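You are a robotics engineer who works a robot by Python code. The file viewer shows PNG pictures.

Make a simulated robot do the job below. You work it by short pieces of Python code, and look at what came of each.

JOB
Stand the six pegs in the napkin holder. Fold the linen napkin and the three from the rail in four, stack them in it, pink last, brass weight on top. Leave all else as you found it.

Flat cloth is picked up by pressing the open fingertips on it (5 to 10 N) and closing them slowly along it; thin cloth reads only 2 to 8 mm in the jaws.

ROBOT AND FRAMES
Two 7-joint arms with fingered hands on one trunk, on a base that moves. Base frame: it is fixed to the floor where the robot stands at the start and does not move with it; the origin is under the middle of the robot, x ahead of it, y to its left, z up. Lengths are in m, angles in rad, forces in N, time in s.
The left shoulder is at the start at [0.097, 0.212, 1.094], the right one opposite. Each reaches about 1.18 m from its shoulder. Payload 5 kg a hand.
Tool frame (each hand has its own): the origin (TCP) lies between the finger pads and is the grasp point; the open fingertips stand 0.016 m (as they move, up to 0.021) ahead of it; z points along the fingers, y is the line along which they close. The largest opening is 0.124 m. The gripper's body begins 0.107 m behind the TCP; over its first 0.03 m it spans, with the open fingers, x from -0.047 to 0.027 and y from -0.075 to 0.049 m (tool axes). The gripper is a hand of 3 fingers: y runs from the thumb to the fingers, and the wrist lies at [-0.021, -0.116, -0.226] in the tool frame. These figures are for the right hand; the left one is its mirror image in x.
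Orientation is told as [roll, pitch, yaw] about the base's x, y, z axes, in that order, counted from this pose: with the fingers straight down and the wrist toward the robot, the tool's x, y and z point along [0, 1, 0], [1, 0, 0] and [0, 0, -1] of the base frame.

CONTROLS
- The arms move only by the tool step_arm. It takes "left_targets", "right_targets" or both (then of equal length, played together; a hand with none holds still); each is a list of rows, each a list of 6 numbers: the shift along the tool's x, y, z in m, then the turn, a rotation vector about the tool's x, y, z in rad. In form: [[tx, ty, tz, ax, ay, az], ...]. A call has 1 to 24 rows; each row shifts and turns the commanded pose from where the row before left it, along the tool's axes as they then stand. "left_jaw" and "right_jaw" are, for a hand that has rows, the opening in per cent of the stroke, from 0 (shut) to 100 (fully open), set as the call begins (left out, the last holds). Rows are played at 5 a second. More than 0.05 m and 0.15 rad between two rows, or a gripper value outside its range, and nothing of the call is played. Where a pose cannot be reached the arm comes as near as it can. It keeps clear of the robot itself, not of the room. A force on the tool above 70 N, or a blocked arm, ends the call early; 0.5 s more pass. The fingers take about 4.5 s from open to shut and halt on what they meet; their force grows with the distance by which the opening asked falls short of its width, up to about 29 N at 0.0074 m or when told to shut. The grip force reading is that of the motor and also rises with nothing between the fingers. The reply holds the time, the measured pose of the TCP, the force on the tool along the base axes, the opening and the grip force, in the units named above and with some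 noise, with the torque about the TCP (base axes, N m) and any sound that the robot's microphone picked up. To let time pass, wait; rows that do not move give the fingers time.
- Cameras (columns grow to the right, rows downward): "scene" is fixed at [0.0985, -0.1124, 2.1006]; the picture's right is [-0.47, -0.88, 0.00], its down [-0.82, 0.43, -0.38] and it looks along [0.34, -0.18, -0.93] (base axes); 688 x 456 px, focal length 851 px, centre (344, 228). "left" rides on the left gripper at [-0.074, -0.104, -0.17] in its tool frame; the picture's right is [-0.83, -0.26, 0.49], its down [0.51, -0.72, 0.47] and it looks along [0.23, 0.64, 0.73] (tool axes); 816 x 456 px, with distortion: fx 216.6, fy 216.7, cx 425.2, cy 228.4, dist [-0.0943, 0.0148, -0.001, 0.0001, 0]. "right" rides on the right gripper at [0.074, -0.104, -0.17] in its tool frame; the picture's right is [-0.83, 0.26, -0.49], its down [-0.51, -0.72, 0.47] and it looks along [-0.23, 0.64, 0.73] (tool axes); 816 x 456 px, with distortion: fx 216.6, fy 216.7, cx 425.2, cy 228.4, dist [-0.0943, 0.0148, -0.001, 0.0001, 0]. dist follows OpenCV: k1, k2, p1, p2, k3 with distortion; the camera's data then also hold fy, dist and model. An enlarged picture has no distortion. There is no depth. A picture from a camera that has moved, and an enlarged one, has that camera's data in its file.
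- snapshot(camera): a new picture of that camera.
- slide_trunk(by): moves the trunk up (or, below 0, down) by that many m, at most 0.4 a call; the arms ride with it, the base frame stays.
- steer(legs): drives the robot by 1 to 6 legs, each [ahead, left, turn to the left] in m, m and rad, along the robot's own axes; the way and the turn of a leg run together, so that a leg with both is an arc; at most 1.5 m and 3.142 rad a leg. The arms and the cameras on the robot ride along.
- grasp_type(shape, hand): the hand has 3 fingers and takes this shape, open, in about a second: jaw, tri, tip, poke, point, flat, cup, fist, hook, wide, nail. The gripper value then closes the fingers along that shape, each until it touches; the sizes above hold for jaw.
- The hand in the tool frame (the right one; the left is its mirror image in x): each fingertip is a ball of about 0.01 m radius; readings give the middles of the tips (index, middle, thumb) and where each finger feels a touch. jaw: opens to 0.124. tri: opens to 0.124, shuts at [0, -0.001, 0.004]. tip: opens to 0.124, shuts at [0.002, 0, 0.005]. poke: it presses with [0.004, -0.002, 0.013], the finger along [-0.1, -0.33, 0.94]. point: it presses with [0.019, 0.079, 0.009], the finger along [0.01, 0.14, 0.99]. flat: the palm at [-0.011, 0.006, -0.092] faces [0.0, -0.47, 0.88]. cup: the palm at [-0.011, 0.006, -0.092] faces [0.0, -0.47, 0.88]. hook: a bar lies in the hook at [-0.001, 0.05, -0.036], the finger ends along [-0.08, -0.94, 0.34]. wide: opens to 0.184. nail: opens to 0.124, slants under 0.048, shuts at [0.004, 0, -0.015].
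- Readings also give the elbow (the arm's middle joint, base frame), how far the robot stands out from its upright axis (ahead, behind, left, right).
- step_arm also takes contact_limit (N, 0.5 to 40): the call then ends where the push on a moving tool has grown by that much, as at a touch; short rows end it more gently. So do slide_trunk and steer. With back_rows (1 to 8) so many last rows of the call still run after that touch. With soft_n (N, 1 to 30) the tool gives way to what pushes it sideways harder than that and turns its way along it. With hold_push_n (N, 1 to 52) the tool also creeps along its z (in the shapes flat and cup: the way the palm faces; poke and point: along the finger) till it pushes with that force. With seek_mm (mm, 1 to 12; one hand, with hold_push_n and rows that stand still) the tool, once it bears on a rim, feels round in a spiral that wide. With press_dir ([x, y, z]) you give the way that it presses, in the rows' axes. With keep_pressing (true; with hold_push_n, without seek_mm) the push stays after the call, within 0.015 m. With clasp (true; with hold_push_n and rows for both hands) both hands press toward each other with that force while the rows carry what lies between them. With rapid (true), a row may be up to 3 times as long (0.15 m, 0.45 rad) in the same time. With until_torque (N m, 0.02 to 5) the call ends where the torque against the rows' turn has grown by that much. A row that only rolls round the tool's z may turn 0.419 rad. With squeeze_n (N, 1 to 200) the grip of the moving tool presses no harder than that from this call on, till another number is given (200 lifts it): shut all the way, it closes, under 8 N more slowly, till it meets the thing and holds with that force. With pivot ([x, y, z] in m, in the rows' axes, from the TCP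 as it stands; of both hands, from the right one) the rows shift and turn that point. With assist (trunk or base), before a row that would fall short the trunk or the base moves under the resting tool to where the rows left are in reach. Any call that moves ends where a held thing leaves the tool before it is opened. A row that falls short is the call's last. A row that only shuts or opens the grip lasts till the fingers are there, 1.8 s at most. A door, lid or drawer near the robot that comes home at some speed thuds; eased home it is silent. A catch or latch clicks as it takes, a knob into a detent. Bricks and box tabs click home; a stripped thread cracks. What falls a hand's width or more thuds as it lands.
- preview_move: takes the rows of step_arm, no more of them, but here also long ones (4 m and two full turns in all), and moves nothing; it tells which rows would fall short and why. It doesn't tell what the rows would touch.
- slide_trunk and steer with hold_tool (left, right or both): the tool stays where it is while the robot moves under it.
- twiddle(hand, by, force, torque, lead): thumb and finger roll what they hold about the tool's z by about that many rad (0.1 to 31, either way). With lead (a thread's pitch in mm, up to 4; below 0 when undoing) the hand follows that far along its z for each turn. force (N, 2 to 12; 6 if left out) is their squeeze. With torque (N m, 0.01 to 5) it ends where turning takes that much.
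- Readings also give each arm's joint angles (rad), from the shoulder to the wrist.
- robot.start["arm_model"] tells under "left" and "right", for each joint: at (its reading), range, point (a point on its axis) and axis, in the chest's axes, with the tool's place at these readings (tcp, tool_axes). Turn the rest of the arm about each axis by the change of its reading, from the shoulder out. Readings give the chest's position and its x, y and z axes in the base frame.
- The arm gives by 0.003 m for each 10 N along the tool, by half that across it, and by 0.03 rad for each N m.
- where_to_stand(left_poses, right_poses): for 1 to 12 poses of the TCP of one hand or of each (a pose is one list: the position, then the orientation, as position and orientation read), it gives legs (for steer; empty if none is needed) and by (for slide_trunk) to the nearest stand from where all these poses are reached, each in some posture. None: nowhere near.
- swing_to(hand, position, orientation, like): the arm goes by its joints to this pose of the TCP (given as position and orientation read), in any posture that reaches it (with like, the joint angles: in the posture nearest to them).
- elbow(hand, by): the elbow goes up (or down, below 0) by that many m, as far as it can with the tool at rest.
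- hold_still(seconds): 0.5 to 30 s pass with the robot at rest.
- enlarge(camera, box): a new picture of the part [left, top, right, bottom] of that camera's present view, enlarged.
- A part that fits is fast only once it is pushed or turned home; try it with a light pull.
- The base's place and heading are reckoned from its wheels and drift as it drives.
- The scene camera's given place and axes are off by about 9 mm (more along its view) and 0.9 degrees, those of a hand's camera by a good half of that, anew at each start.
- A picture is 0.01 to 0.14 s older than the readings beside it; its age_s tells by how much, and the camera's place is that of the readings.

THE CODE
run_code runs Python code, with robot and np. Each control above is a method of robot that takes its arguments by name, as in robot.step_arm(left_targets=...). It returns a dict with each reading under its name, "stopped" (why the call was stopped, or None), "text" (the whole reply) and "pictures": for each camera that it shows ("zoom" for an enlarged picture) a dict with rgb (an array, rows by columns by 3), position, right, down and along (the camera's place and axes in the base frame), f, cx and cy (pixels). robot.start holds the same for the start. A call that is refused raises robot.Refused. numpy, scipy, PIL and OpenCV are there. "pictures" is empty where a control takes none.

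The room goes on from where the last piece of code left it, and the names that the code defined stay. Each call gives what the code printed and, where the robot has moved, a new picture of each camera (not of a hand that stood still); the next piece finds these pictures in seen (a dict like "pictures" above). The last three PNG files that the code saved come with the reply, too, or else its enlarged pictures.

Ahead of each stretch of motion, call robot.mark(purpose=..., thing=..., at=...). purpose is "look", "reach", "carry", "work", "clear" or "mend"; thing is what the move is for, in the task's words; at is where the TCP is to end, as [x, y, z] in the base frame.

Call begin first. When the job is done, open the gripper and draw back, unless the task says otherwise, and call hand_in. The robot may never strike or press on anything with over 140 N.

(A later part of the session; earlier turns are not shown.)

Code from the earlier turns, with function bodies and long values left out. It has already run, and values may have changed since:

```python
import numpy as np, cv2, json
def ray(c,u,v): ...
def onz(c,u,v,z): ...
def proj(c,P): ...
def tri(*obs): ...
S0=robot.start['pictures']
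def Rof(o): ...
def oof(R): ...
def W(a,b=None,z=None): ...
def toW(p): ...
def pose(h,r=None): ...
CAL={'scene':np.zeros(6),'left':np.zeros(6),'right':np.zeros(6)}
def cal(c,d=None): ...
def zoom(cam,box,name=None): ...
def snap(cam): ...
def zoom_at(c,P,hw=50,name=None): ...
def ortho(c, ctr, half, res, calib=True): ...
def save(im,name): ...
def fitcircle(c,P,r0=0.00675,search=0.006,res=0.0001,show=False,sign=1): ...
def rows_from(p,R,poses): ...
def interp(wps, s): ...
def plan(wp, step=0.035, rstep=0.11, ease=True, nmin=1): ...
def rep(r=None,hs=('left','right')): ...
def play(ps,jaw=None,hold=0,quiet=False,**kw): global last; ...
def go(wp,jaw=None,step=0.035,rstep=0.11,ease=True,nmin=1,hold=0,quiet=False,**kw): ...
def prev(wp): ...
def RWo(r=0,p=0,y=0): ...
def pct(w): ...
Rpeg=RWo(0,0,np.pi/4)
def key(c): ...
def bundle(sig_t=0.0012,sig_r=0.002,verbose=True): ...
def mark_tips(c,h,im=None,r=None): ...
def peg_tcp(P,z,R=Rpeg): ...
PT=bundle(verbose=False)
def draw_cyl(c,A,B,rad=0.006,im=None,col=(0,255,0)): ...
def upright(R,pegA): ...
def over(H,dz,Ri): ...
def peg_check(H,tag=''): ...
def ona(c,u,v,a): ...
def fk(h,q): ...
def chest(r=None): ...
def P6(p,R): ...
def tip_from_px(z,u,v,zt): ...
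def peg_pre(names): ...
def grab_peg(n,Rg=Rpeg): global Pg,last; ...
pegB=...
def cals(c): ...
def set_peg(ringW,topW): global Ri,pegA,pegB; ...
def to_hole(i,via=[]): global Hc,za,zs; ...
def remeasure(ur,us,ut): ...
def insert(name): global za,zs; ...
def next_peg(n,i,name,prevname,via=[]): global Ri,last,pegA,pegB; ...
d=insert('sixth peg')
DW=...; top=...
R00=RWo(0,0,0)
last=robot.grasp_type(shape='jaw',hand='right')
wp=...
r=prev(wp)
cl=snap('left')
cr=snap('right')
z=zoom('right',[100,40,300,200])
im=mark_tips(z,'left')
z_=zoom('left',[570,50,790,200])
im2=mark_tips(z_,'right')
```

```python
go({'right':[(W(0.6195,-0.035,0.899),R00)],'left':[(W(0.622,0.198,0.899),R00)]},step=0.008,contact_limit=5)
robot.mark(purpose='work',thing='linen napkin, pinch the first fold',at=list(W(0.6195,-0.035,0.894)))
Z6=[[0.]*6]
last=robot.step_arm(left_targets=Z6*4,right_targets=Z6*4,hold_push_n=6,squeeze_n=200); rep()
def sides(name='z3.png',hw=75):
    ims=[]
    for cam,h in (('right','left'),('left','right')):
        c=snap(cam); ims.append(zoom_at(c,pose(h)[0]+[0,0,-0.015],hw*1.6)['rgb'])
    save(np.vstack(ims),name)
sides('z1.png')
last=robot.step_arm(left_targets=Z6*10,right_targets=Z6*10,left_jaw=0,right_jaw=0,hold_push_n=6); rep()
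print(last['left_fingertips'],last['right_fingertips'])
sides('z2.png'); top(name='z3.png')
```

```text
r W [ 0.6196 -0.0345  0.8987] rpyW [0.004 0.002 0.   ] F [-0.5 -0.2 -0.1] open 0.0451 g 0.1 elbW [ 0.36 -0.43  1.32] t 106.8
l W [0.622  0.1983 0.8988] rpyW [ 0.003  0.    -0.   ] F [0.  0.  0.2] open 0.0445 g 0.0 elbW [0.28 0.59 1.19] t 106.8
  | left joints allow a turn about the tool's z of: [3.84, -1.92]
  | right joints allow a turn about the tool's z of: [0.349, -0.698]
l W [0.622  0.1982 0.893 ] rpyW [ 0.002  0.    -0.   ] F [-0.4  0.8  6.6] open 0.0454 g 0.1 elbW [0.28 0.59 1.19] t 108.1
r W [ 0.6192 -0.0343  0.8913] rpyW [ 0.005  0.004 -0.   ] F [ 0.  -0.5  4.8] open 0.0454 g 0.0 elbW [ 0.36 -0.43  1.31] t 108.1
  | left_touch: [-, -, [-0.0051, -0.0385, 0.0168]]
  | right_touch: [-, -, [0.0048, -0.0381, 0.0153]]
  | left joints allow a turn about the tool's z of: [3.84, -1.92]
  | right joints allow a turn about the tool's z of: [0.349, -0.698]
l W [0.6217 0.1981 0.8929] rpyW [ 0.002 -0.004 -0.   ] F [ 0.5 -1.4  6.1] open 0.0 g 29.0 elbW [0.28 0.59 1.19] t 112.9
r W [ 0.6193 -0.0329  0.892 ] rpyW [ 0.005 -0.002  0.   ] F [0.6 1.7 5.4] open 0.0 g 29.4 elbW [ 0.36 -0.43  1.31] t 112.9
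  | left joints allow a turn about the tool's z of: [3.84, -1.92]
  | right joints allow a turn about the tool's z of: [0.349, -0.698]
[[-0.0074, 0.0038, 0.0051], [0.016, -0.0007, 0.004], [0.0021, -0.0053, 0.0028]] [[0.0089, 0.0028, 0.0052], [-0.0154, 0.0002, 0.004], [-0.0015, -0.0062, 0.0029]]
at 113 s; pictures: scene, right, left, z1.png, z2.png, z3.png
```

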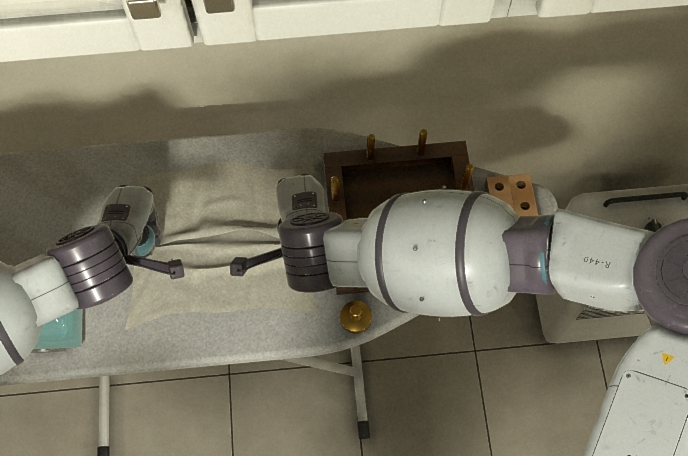

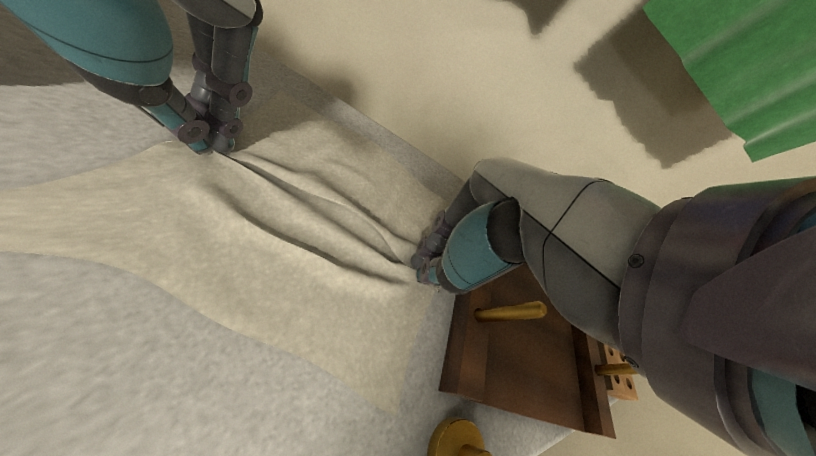

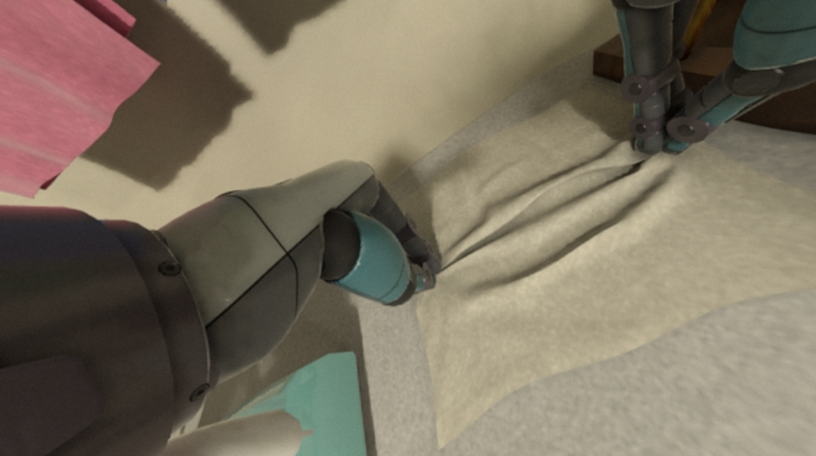

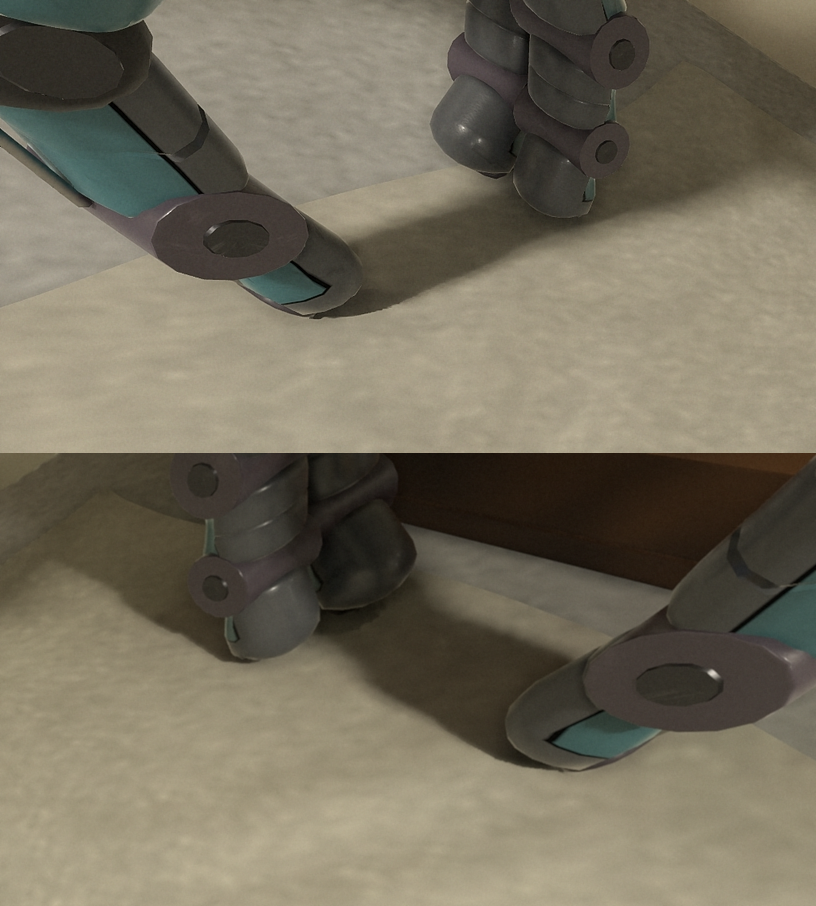

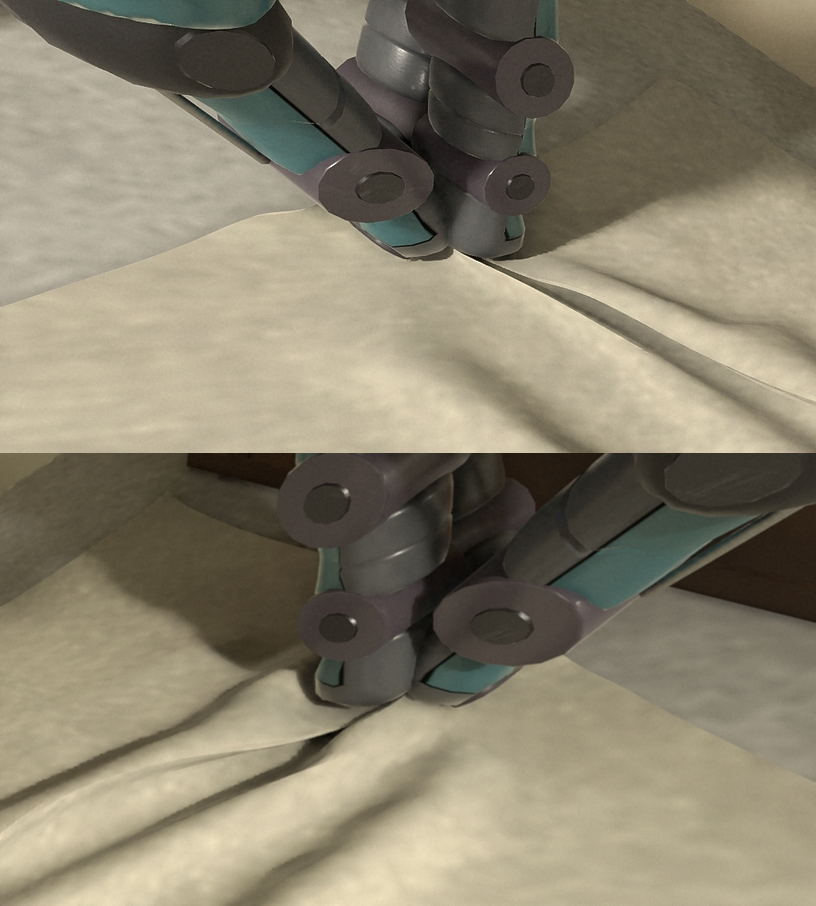

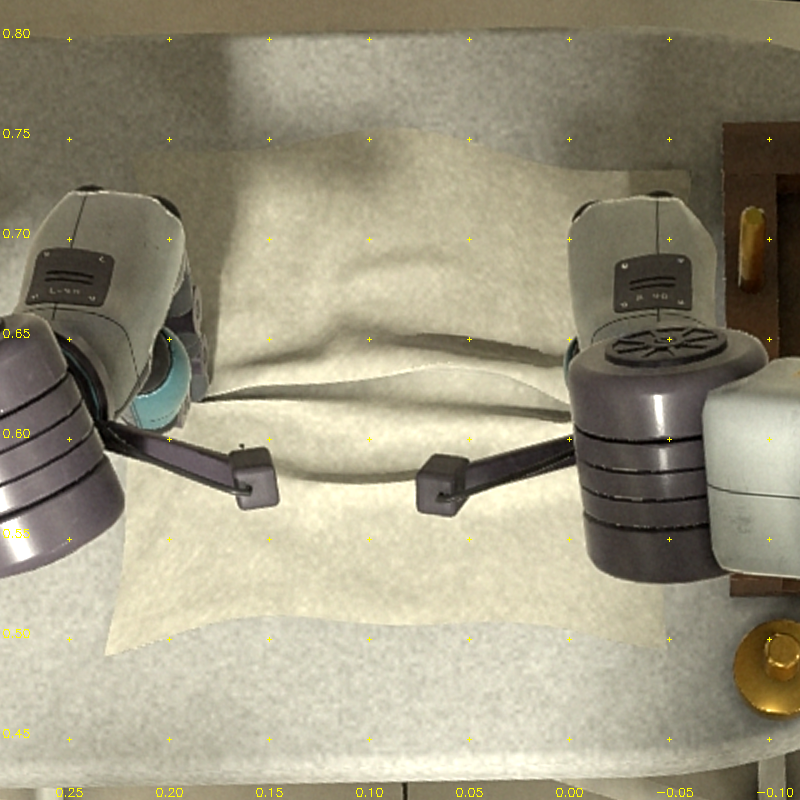

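```python
robot.mark(purpose='work',thing='linen napkin, first fold',at=list(W(0.70,-0.035,1.05)))
go({'right':[(W(0.625,-0.034,0.945),R00)],'left':[(W(0.626,0.198,0.945),R00)]},step=0.008)
sides('z2.png'); top(name='z3.png');
```

```text
r W [ 0.6255 -0.0344  0.9418] rpyW [-0.005  0.002  0.   ] F [-0.2 -0.4 -0.4] open 0.0 g 2.9 elbW [ 0.35 -0.43  1.34] t 115.0
l W [0.6261 0.1985 0.9409] rpyW [-0.005  0.002  0.   ] F [-0.  -0.2  0. ] open 0.0 g 3.4 elbW [0.28 0.59 1.21] t 115.0
  | left joints allow a turn about the tool's z of: [3.84, -1.92]
  | right joints allow a turn about the tool's z of: [0.349, -0.873]
at 115 s; pictures: scene, right, left, z2.png, z3.png
```

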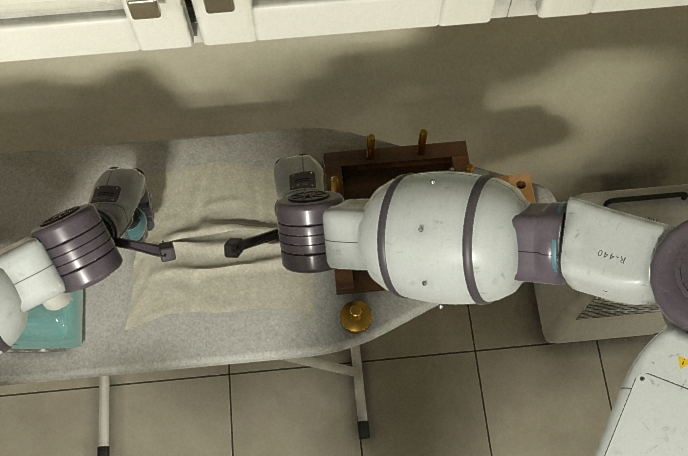

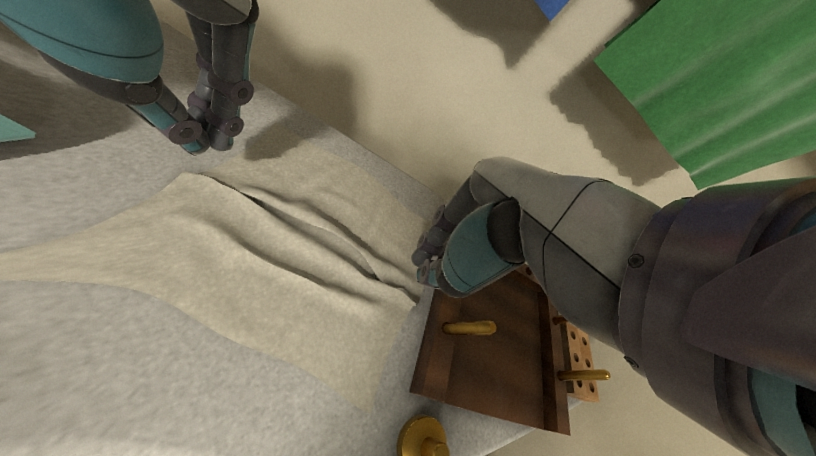

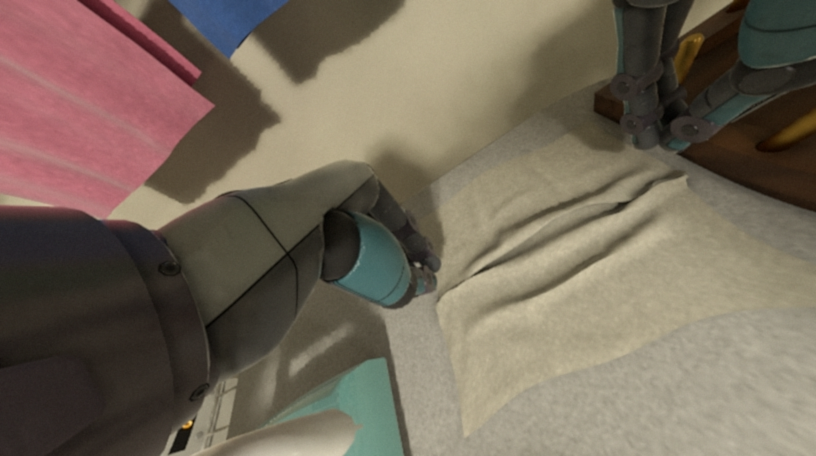

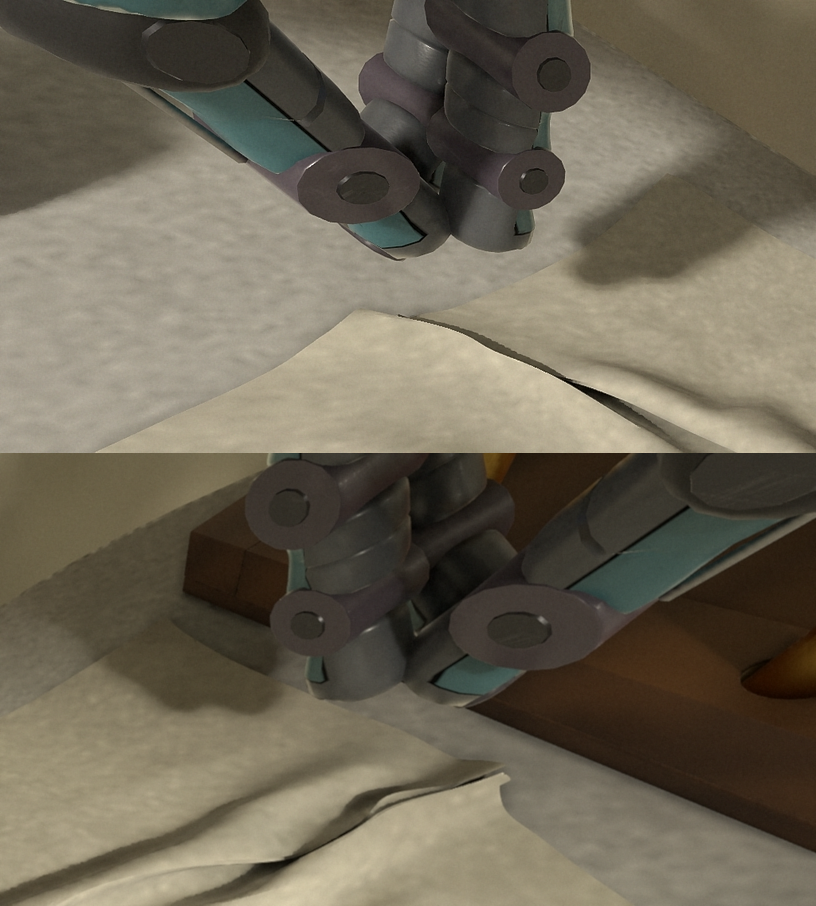

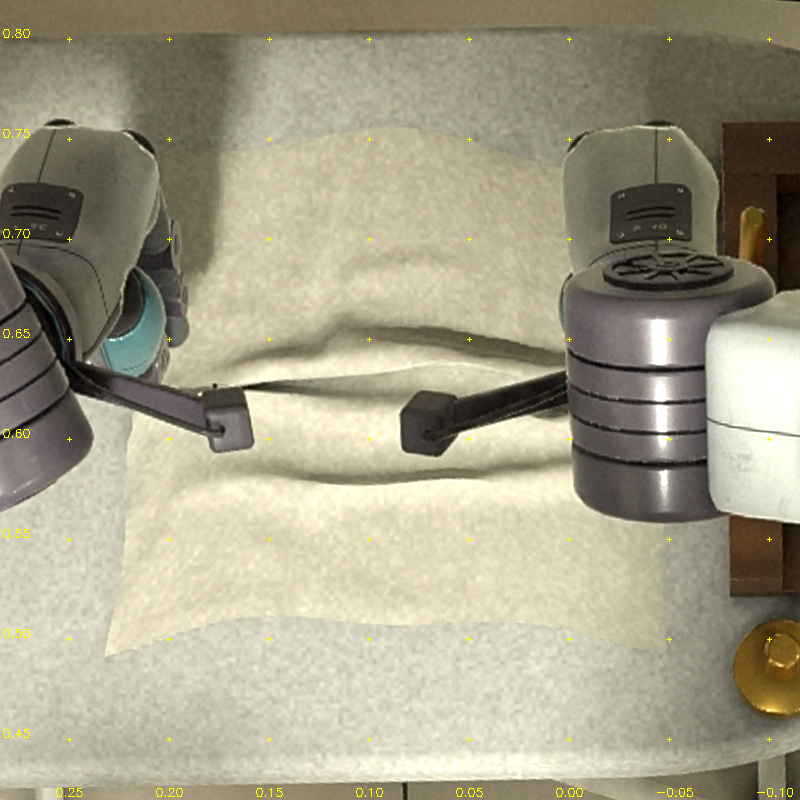

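```python
print(last['left_fingertips'],last['right_fingertips'])
zoom('right',[150,130,450,340],'z1.png'); zoom('left',[420,130,720,340],'z2.png')
a=zoom('left',[600,140,720,230]); b=zoom('right',[340,250,460,330]); save(np.vstack([a['rgb'],b['rgb']]),'z3.png')
```

```text
[[-0.0091, 0.0069, 0.0063], [0.0144, 0.0049, 0.0058], [0.0003, -0.007, 0.0041]] [[0.0086, 0.0064, 0.0051], [-0.0156, 0.0049, 0.0037], [-0.0009, -0.0081, 0.0026]]
at 115 s; pictures: z1.png, z2.png, z3.png
```

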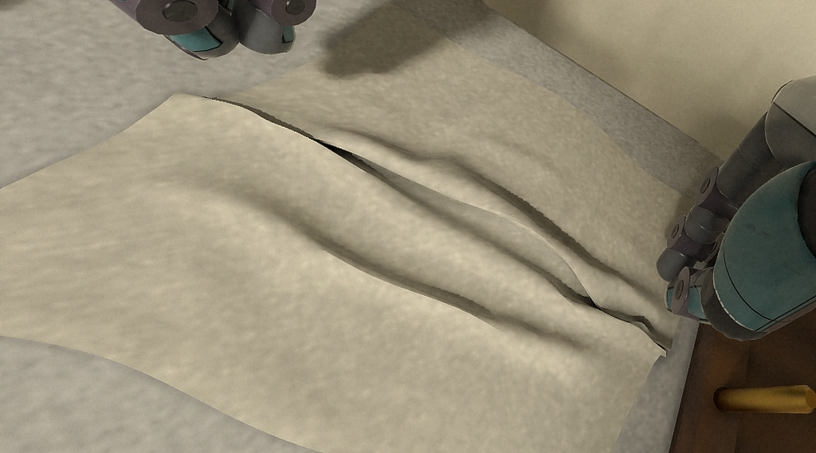

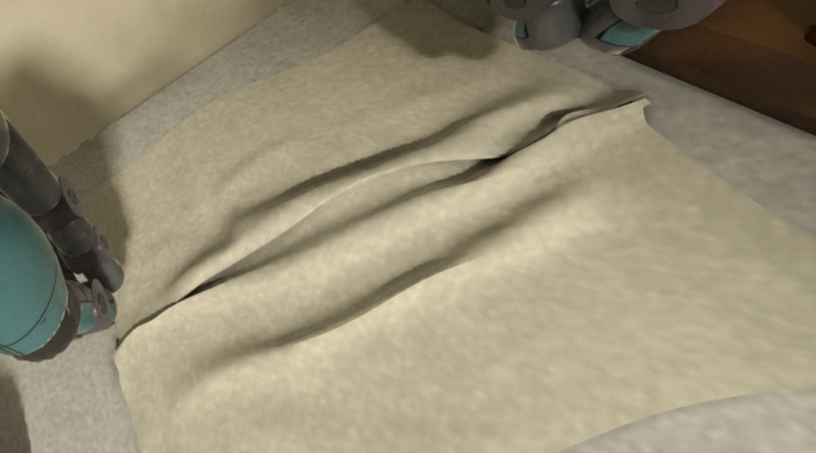

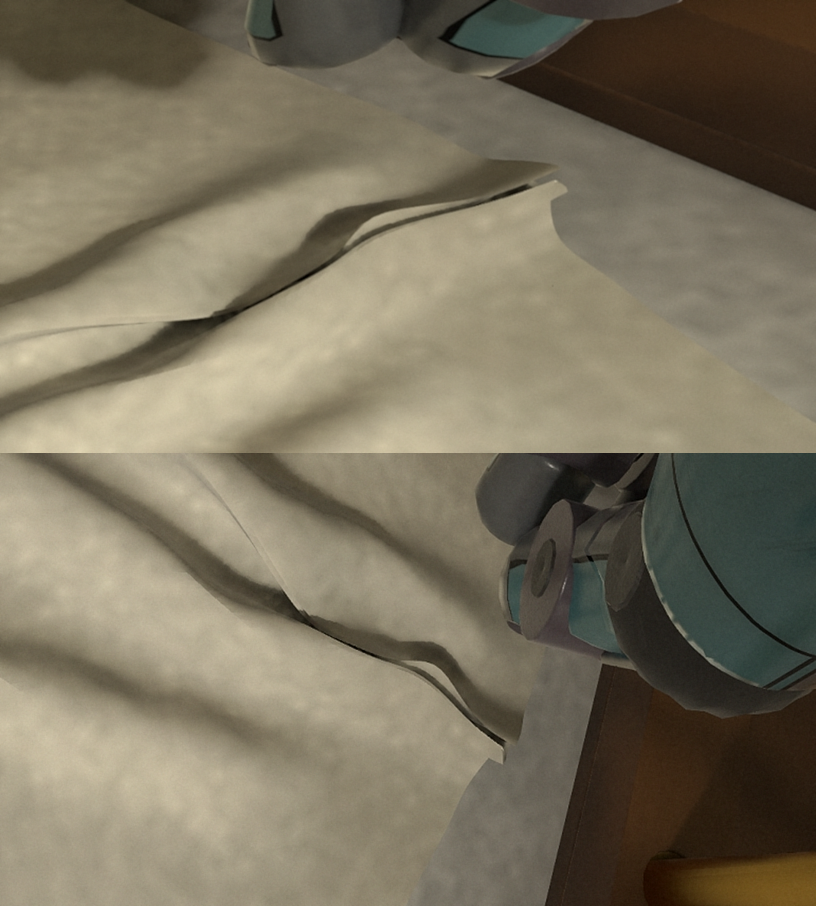

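```python
ZB=0.876
robot.mark(purpose='mend',thing='linen napkin, pinch the ridge again',at=list(W(0.62,-0.034,0.893)))
last=robot.grasp_type(shape='tip',hand='right')
Rp=RWo(0,0.06,0)
go({'right':[(W(0.6195,-0.036,0.915),Rp)],'left':[(W(0.622,0.20,0.915),Rp)]},jaw={'right':pct(0.034),'left':pct(0.034)},nmin=17,ease=False)
go({'right':[(W(0.6195,-0.036,0.896),Rp)],'left':[(W(0.622,0.20,0.896),Rp)]},step=0.008,contact_limit=5,quiet=True)
last=robot.step_arm(left_targets=Z6*4,right_targets=Z6*4,hold_push_n=7); rep()
def side_ims(hw=70):
    ims=[]
    for cam,h in (('right','left'),('left','right')):
        c=snap(cam); ims.append(zoom_at(c,pose(h)[0]+[0,0,-0.01],hw)['rgb'])
    return ims
I=[side_ims()]
last=robot.step_arm(left_targets=Z6*2,right_targets=Z6*2,left_jaw=pct(0.022),right_jaw=pct(0.022),hold_push_n=7); rep(); I.append(side_ims())
last=robot.step_arm(left_targets=Z6*2,right_targets=Z6*2,left_jaw=pct(0.013),right_jaw=pct(0.013),hold_push_n=7); rep(); I.append(side_ims())
for i,x in enumerate(I): save(np.vstack(x),'z%d.png'%(i+1))
```

```text
r W [ 0.6194 -0.0369  0.9146] rpyW [-0.     0.063 -0.   ] F [-0.1  0.1 -0.3] open 0.0309 g 0.1 elbW [ 0.36 -0.43  1.33] t 120.3
l W [0.6219 0.2001 0.9162] rpyW [0.    0.061 0.   ] F [-0.2 -0.1  0.2] open 0.0353 g 0.0 elbW [0.28 0.59 1.2 ] t 120.3
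  | left joints allow a turn about the tool's z of: [3.84, -1.92]
  | right joints allow a turn about the tool's z of: [0.349, -1.92]
l W [0.6224 0.1999 0.894 ] rpyW [-0.004  0.053  0.002] F [1.8 1.2 8.3] open 0.0355 g 0.0 elbW [0.28 0.59 1.19] t 123.0
r W [ 0.6197 -0.0352  0.8928] rpyW [0.002 0.045 0.   ] F [0.7 0.1 6. ] open 0.0315 g 0.0 elbW [ 0.36 -0.42  1.32] t 123.0
  | left_touch: [[-0.0132, 0.0276, 0.016], -, -]
  | right_touch: [[0.0045, 0.0291, 0.0178], -, -]
  | left joints allow a turn about the tool's z of: [3.84, -1.92]
  | right joints allow a turn about the tool's z of: [0.349, -0.698]
STOPPED: stopped in row 2 (left hand): the held thing left the tool; the commanded pose is now the measured one
l W [0.6213 0.1992 0.8937] rpyW [-0.002  0.054 -0.002] F [-2.4  0.4  4.9] open 0.0227 g 0.1 elbW [0.28 0.59 1.19] t 125.1
r W [ 0.6197 -0.0348  0.8931] rpyW [ 0.003  0.044 -0.   ] F [-1.5  0.2  3.8] open 0.0214 g 0.0 elbW [ 0.36 -0.42  1.32] t 125.1
  | left_touch: [[-0.0129, 0.023, 0.0159], -, -]
  | right_touch: [[0.0047, 0.0261, 0.0168], -, -]
  | left joints allow a turn about the tool's z of: [3.84, -1.92]
  | right joints allow a turn about the tool's z of: [0.349, -0.698]
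  | stopped in row 2 (left hand): the held thing left the tool; the commanded pose is now the measured one
STOPPED: stopped in row 2 (left hand): the held thing left the tool; the commanded pose is now the measured one
l W [0.6227 0.2    0.8936] rpyW [-0.005  0.047 -0.   ] F [-1.3  1.   3.7] open 0.0128 g 0.1 elbW [0.28 0.59 1.19] t 127.5
r W [ 0.6189 -0.0345  0.8912] rpyW [0.005 0.042 0.   ] F [-0.9 -0.   1.9] open 0.0088 g 1.1 elbW [ 0.36 -0.42  1.32] t 127.5
  | left_touch: [[-0.0139, 0.0149, 0.0159], -, -]
  | right_touch: [[0.0074, 0.0125, 0.0159], -, -]
  | left joints allow a turn about the tool's z of: [3.84, -1.92]
  | right joints allow a turn about the tool's z of: [0.349, -0.698]
  | stopped in row 2 (left hand): the held thing left the tool; the commanded pose is now the measured one
at 128 s; pictures: scene, right, left, z1.png, z2.png, z3.png
```

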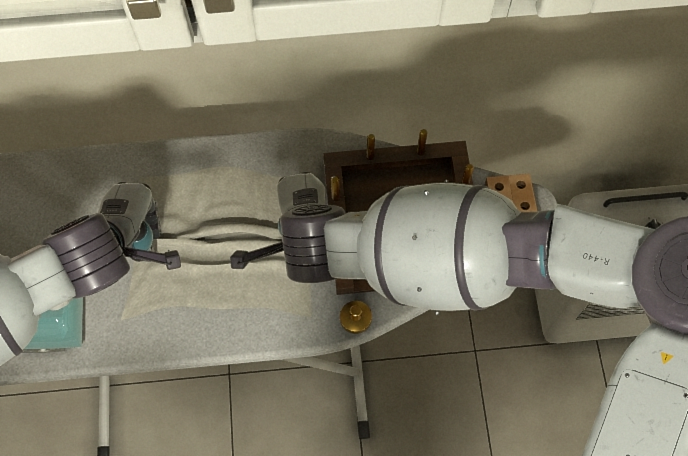

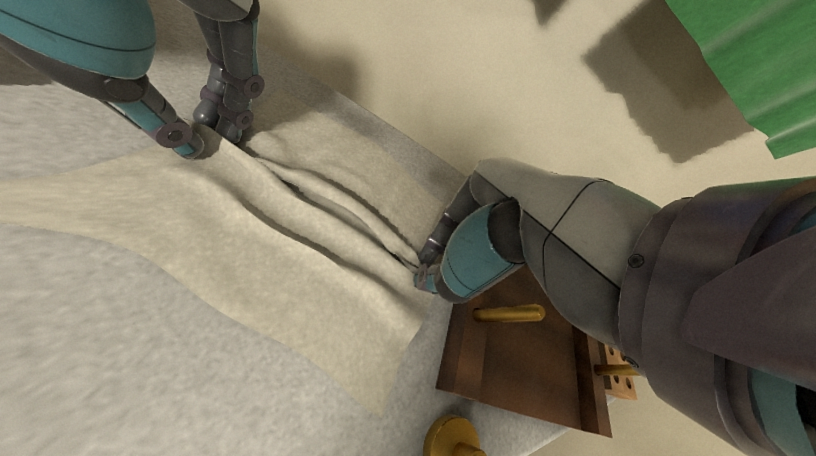

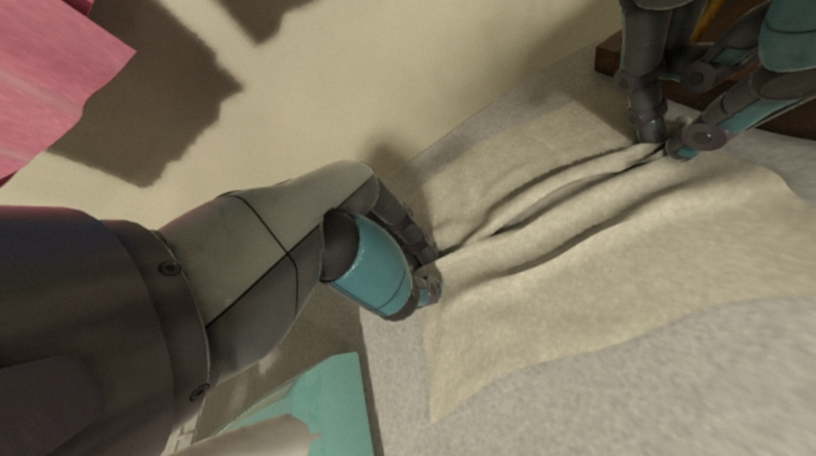

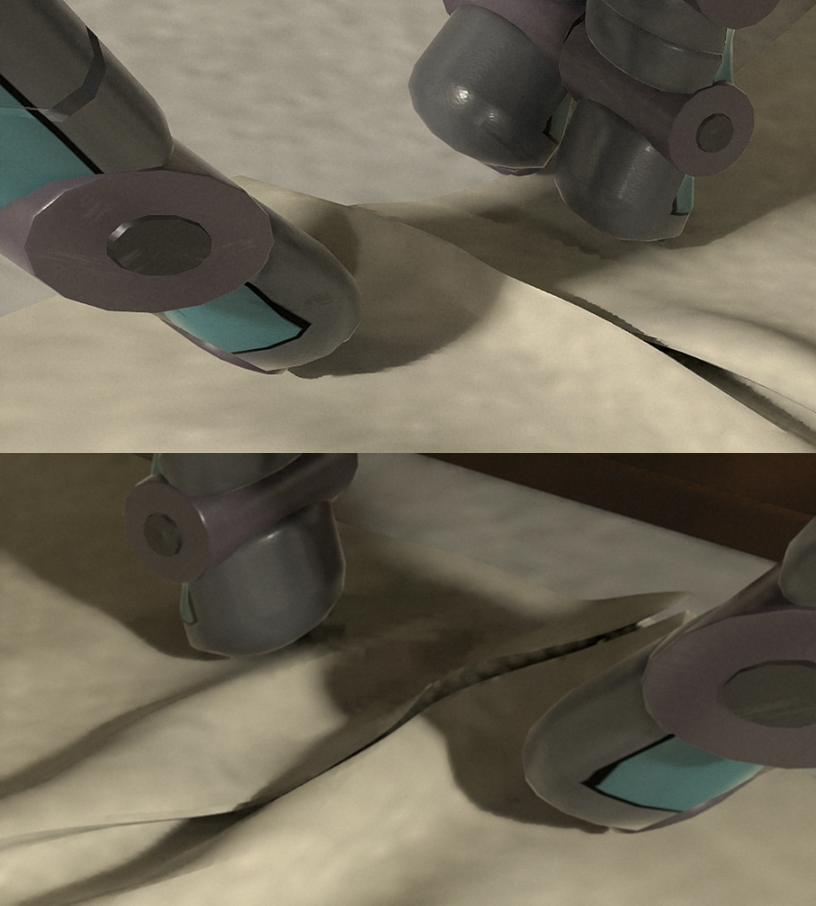

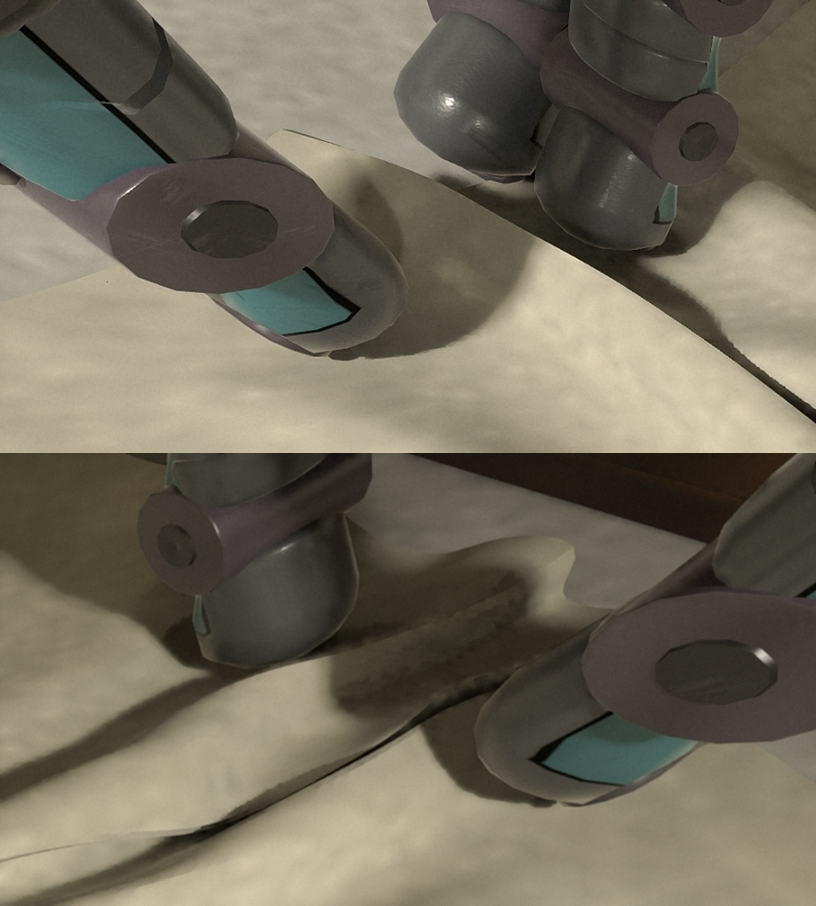

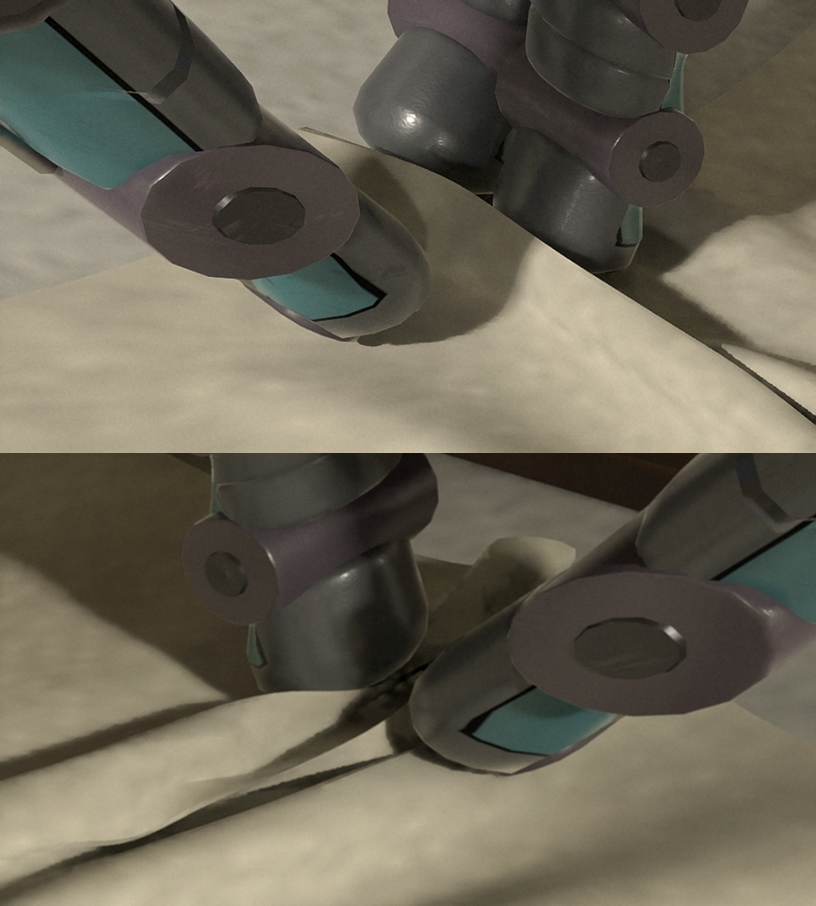

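```python
last=robot.step_arm(left_targets=Z6*3,right_targets=Z6*3,left_jaw=0,right_jaw=0,hold_push_n=6); rep(); print(last['left_fingertips'],last['right_fingertips'])
save(np.vstack(side_ims()),'z1.png')
save(np.vstack([zoom('left',[390,230,480,320])['rgb'],zoom('right',[380,230,470,320])['rgb']]),'z2.png')
```

```text
l W [0.6232 0.2002 0.8932] rpyW [-0.003  0.047 -0.   ] F [-0.7  1.9  6.7] open 0.0 g 29.3 elbW [0.28 0.59 1.19] t 129.9
r W [ 0.6197 -0.0345  0.8902] rpyW [0.007 0.038 0.   ] F [ 0.4 -0.9  5.7] open 0.0046 g 29.2 elbW [ 0.36 -0.42  1.32] t 129.9
  | left joints allow a turn about the tool's z of: [3.84, -1.92]
  | right joints allow a turn about the tool's z of: [0.349, -0.698]
[[-0.0098, 0.0049, 0.0062], [0.0144, 0.0011, 0.0037], [-0.0007, -0.0098, 0.0048]] [[0.0041, 0.0058, 0.0032], [-0.0118, -0.0025, -0.0709], [-0.0026, -0.0057, 0.0014]]
at 131 s; pictures: scene, right, left, z1.png, z2.png
```

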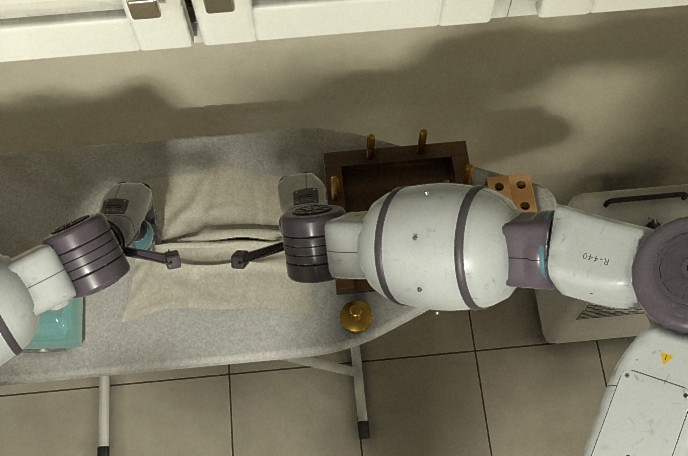

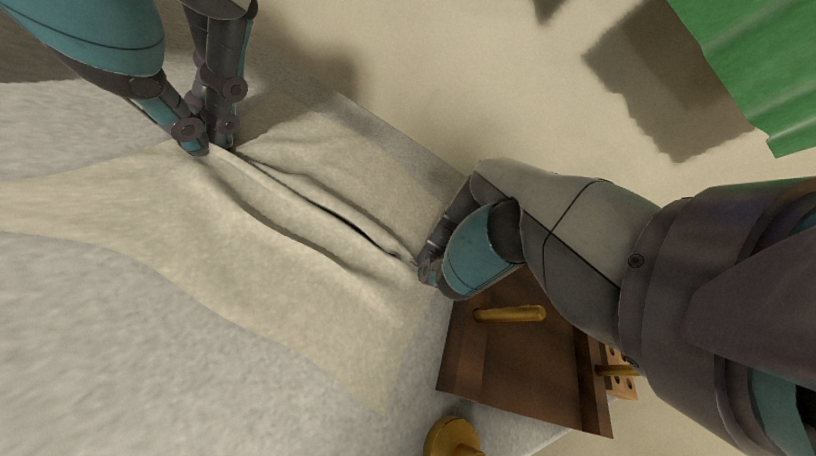

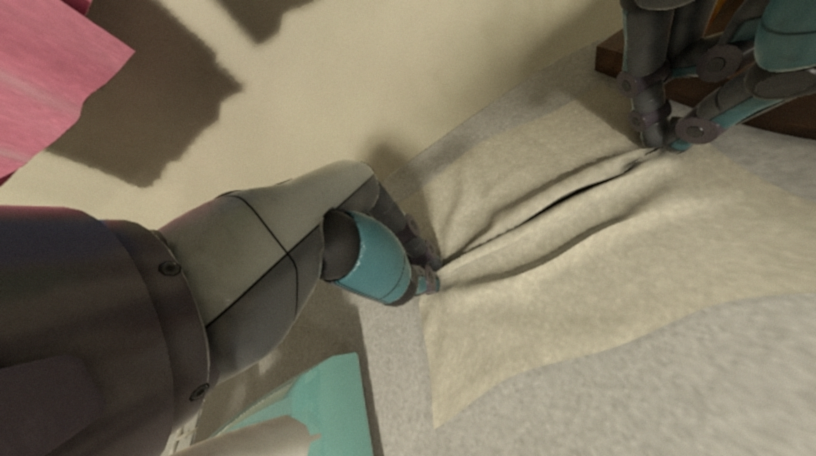

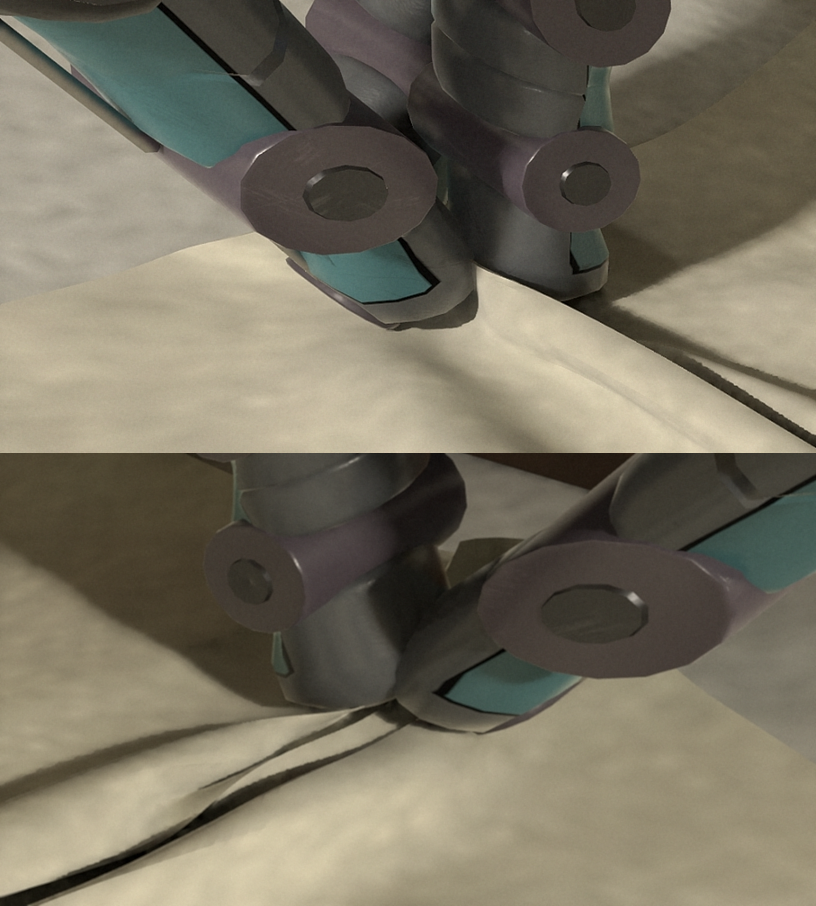

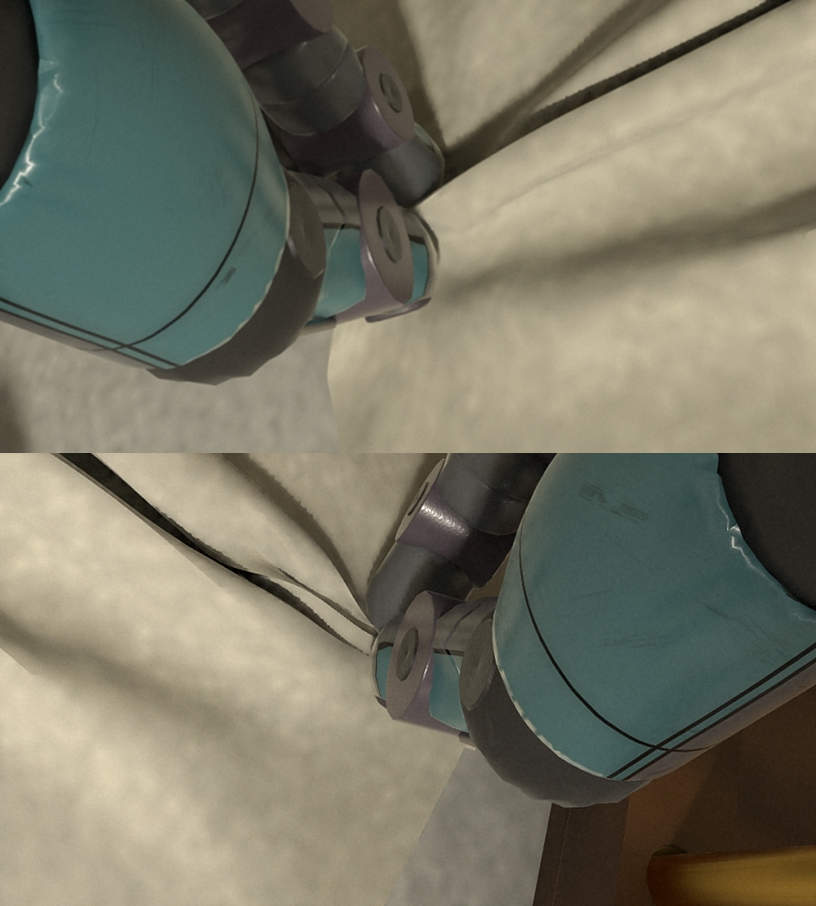

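```python
robot.mark(purpose='work',thing='linen napkin, first fold',at=list(W(0.70,-0.035,1.05)))
go({'right':[(W(0.621,-0.0345,0.925),Rp)],'left':[(W(0.624,0.200,0.927),Rp)]},step=0.005)
print(last['left_fingertips'],last['right_fingertips'])
sides('z1.png'); 
```

```text
STOPPED: stopped in row 5 (right hand): the held thing left the tool; the commanded pose is now the measured one
r W [ 0.6211 -0.0343  0.9043] rpyW [ 0.002  0.054 -0.   ] F [-0.3  0.3 -0.2] open 0.0 g 17.7 elbW [ 0.36 -0.42  1.33] t 132.1
l W [0.6236 0.2    0.9065] rpyW [-0.003  0.06  -0.001] F [-0.6  0.3  0.1] open 0.0 g 29.2 elbW [0.28 0.59 1.19] t 132.1
  | left joints allow a turn about the tool's z of: [3.84, -1.92]
  | right joints allow a turn about the tool's z of: [0.349, -0.698]
  | stopped in row 5 (right hand): the held thing left the tool; the commanded pose is now the measured one
[[-0.0098, 0.0049, 0.0062], [0.0147, 0.0011, 0.0054], [-0.0007, -0.0098, 0.0048]] [[0.003, 0.0087, 0.0063], [-0.012, -0.0046, -0.0579], [-0.0008, -0.0093, 0.0037]]
at 133 s; pictures: scene, right, left, z1.png
```

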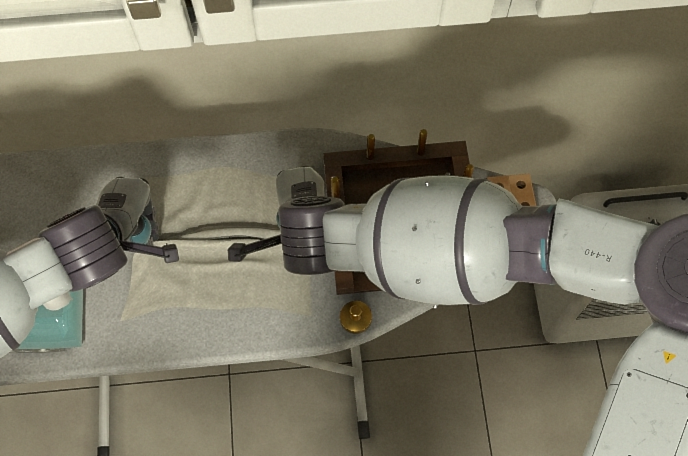

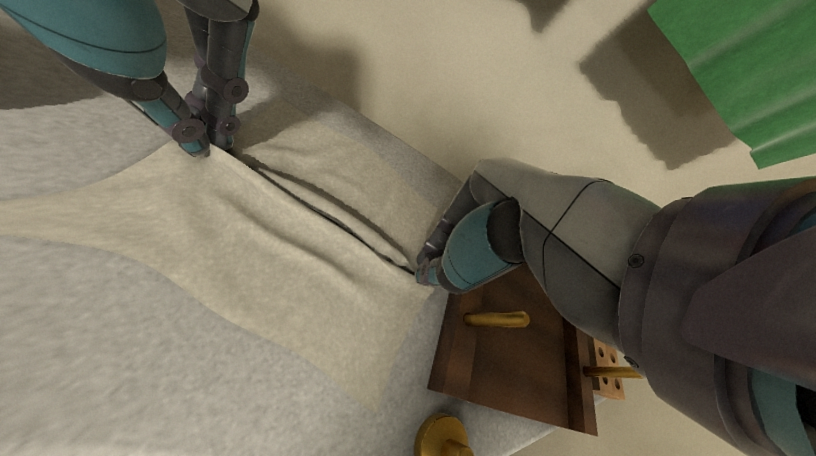

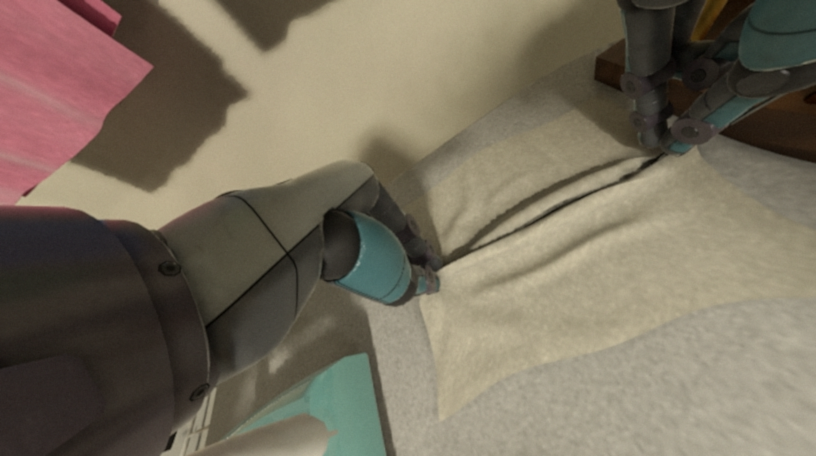

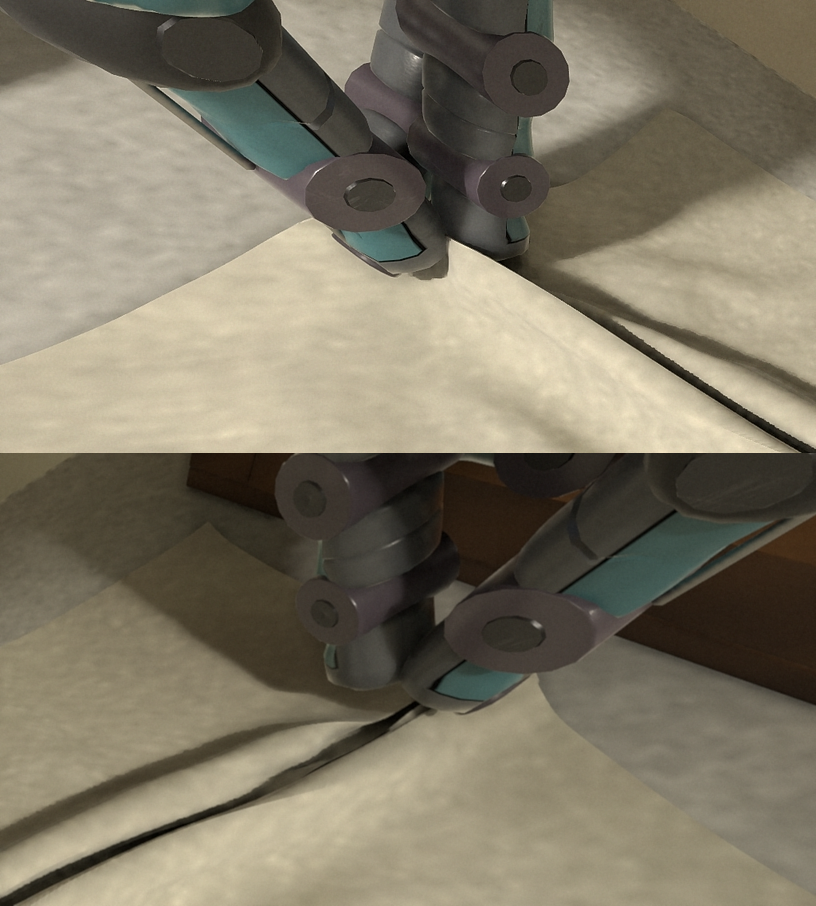

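```python
robot.mark(purpose='mend',thing='linen napkin, right end of the ridge',at=list(W(0.62,-0.034,0.893)))
go({'right':[(W(0.621,-0.0345,0.925),Rp)],'left':[(W(0.624,0.200,0.915),Rp)]},step=0.01,jaw={'right':pct(0.02)})
last=robot.grasp_type(shape='jaw',hand='right'); rep()
a=zoom('left',[570,110,760,240]); b=zoom('right',[300,210,470,350]); save(np.vstack([a['rgb'],b['rgb']]),'z1.png')
top(cam='left',ctr=(0.62,0.07),half=(0.15,0.16),res=0.0004,name='z2.png',gain=1.1);top(cam='right',ctr=(0.62,0.07),half=(0.15,0.16),res=0.0004,name='z3.png',gain=1.1);
```

```text
r W [ 0.6209 -0.035   0.9249] rpyW [0.004 0.061 0.   ] F [ 0.4 -0.2 -0.1] open 0.0195 g 0.0 elbW [ 0.36 -0.43  1.34] t 134.1
l W [0.6237 0.1997 0.9146] rpyW [-0.003  0.06  -0.001] F [-0.4 -0.1 -0.1] open 0.0 g 29.1 elbW [0.28 0.59 1.2 ] t 134.1
  | left joints allow a turn about the tool's z of: [3.84, -1.92]
  | right joints allow a turn about the tool's z of: [0.349, -1.92]
l W [0.6238 0.1996 0.9146] rpyW [-0.003  0.06  -0.001] F [-0.4 -0.1 -0.1] open 0.0 g 28.7 elbW [0.28 0.59 1.2 ] t 135.0
r W [ 0.6208 -0.0345  0.9252] rpyW [ 0.003  0.063 -0.   ] F [ 0.  -0.1 -0.1] open 0.1149 g 0.0 elbW [ 0.36 -0.43  1.34] t 135.0
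at 135 s; pictures: scene, right, left, z1.png, z2.png, z3.png
```

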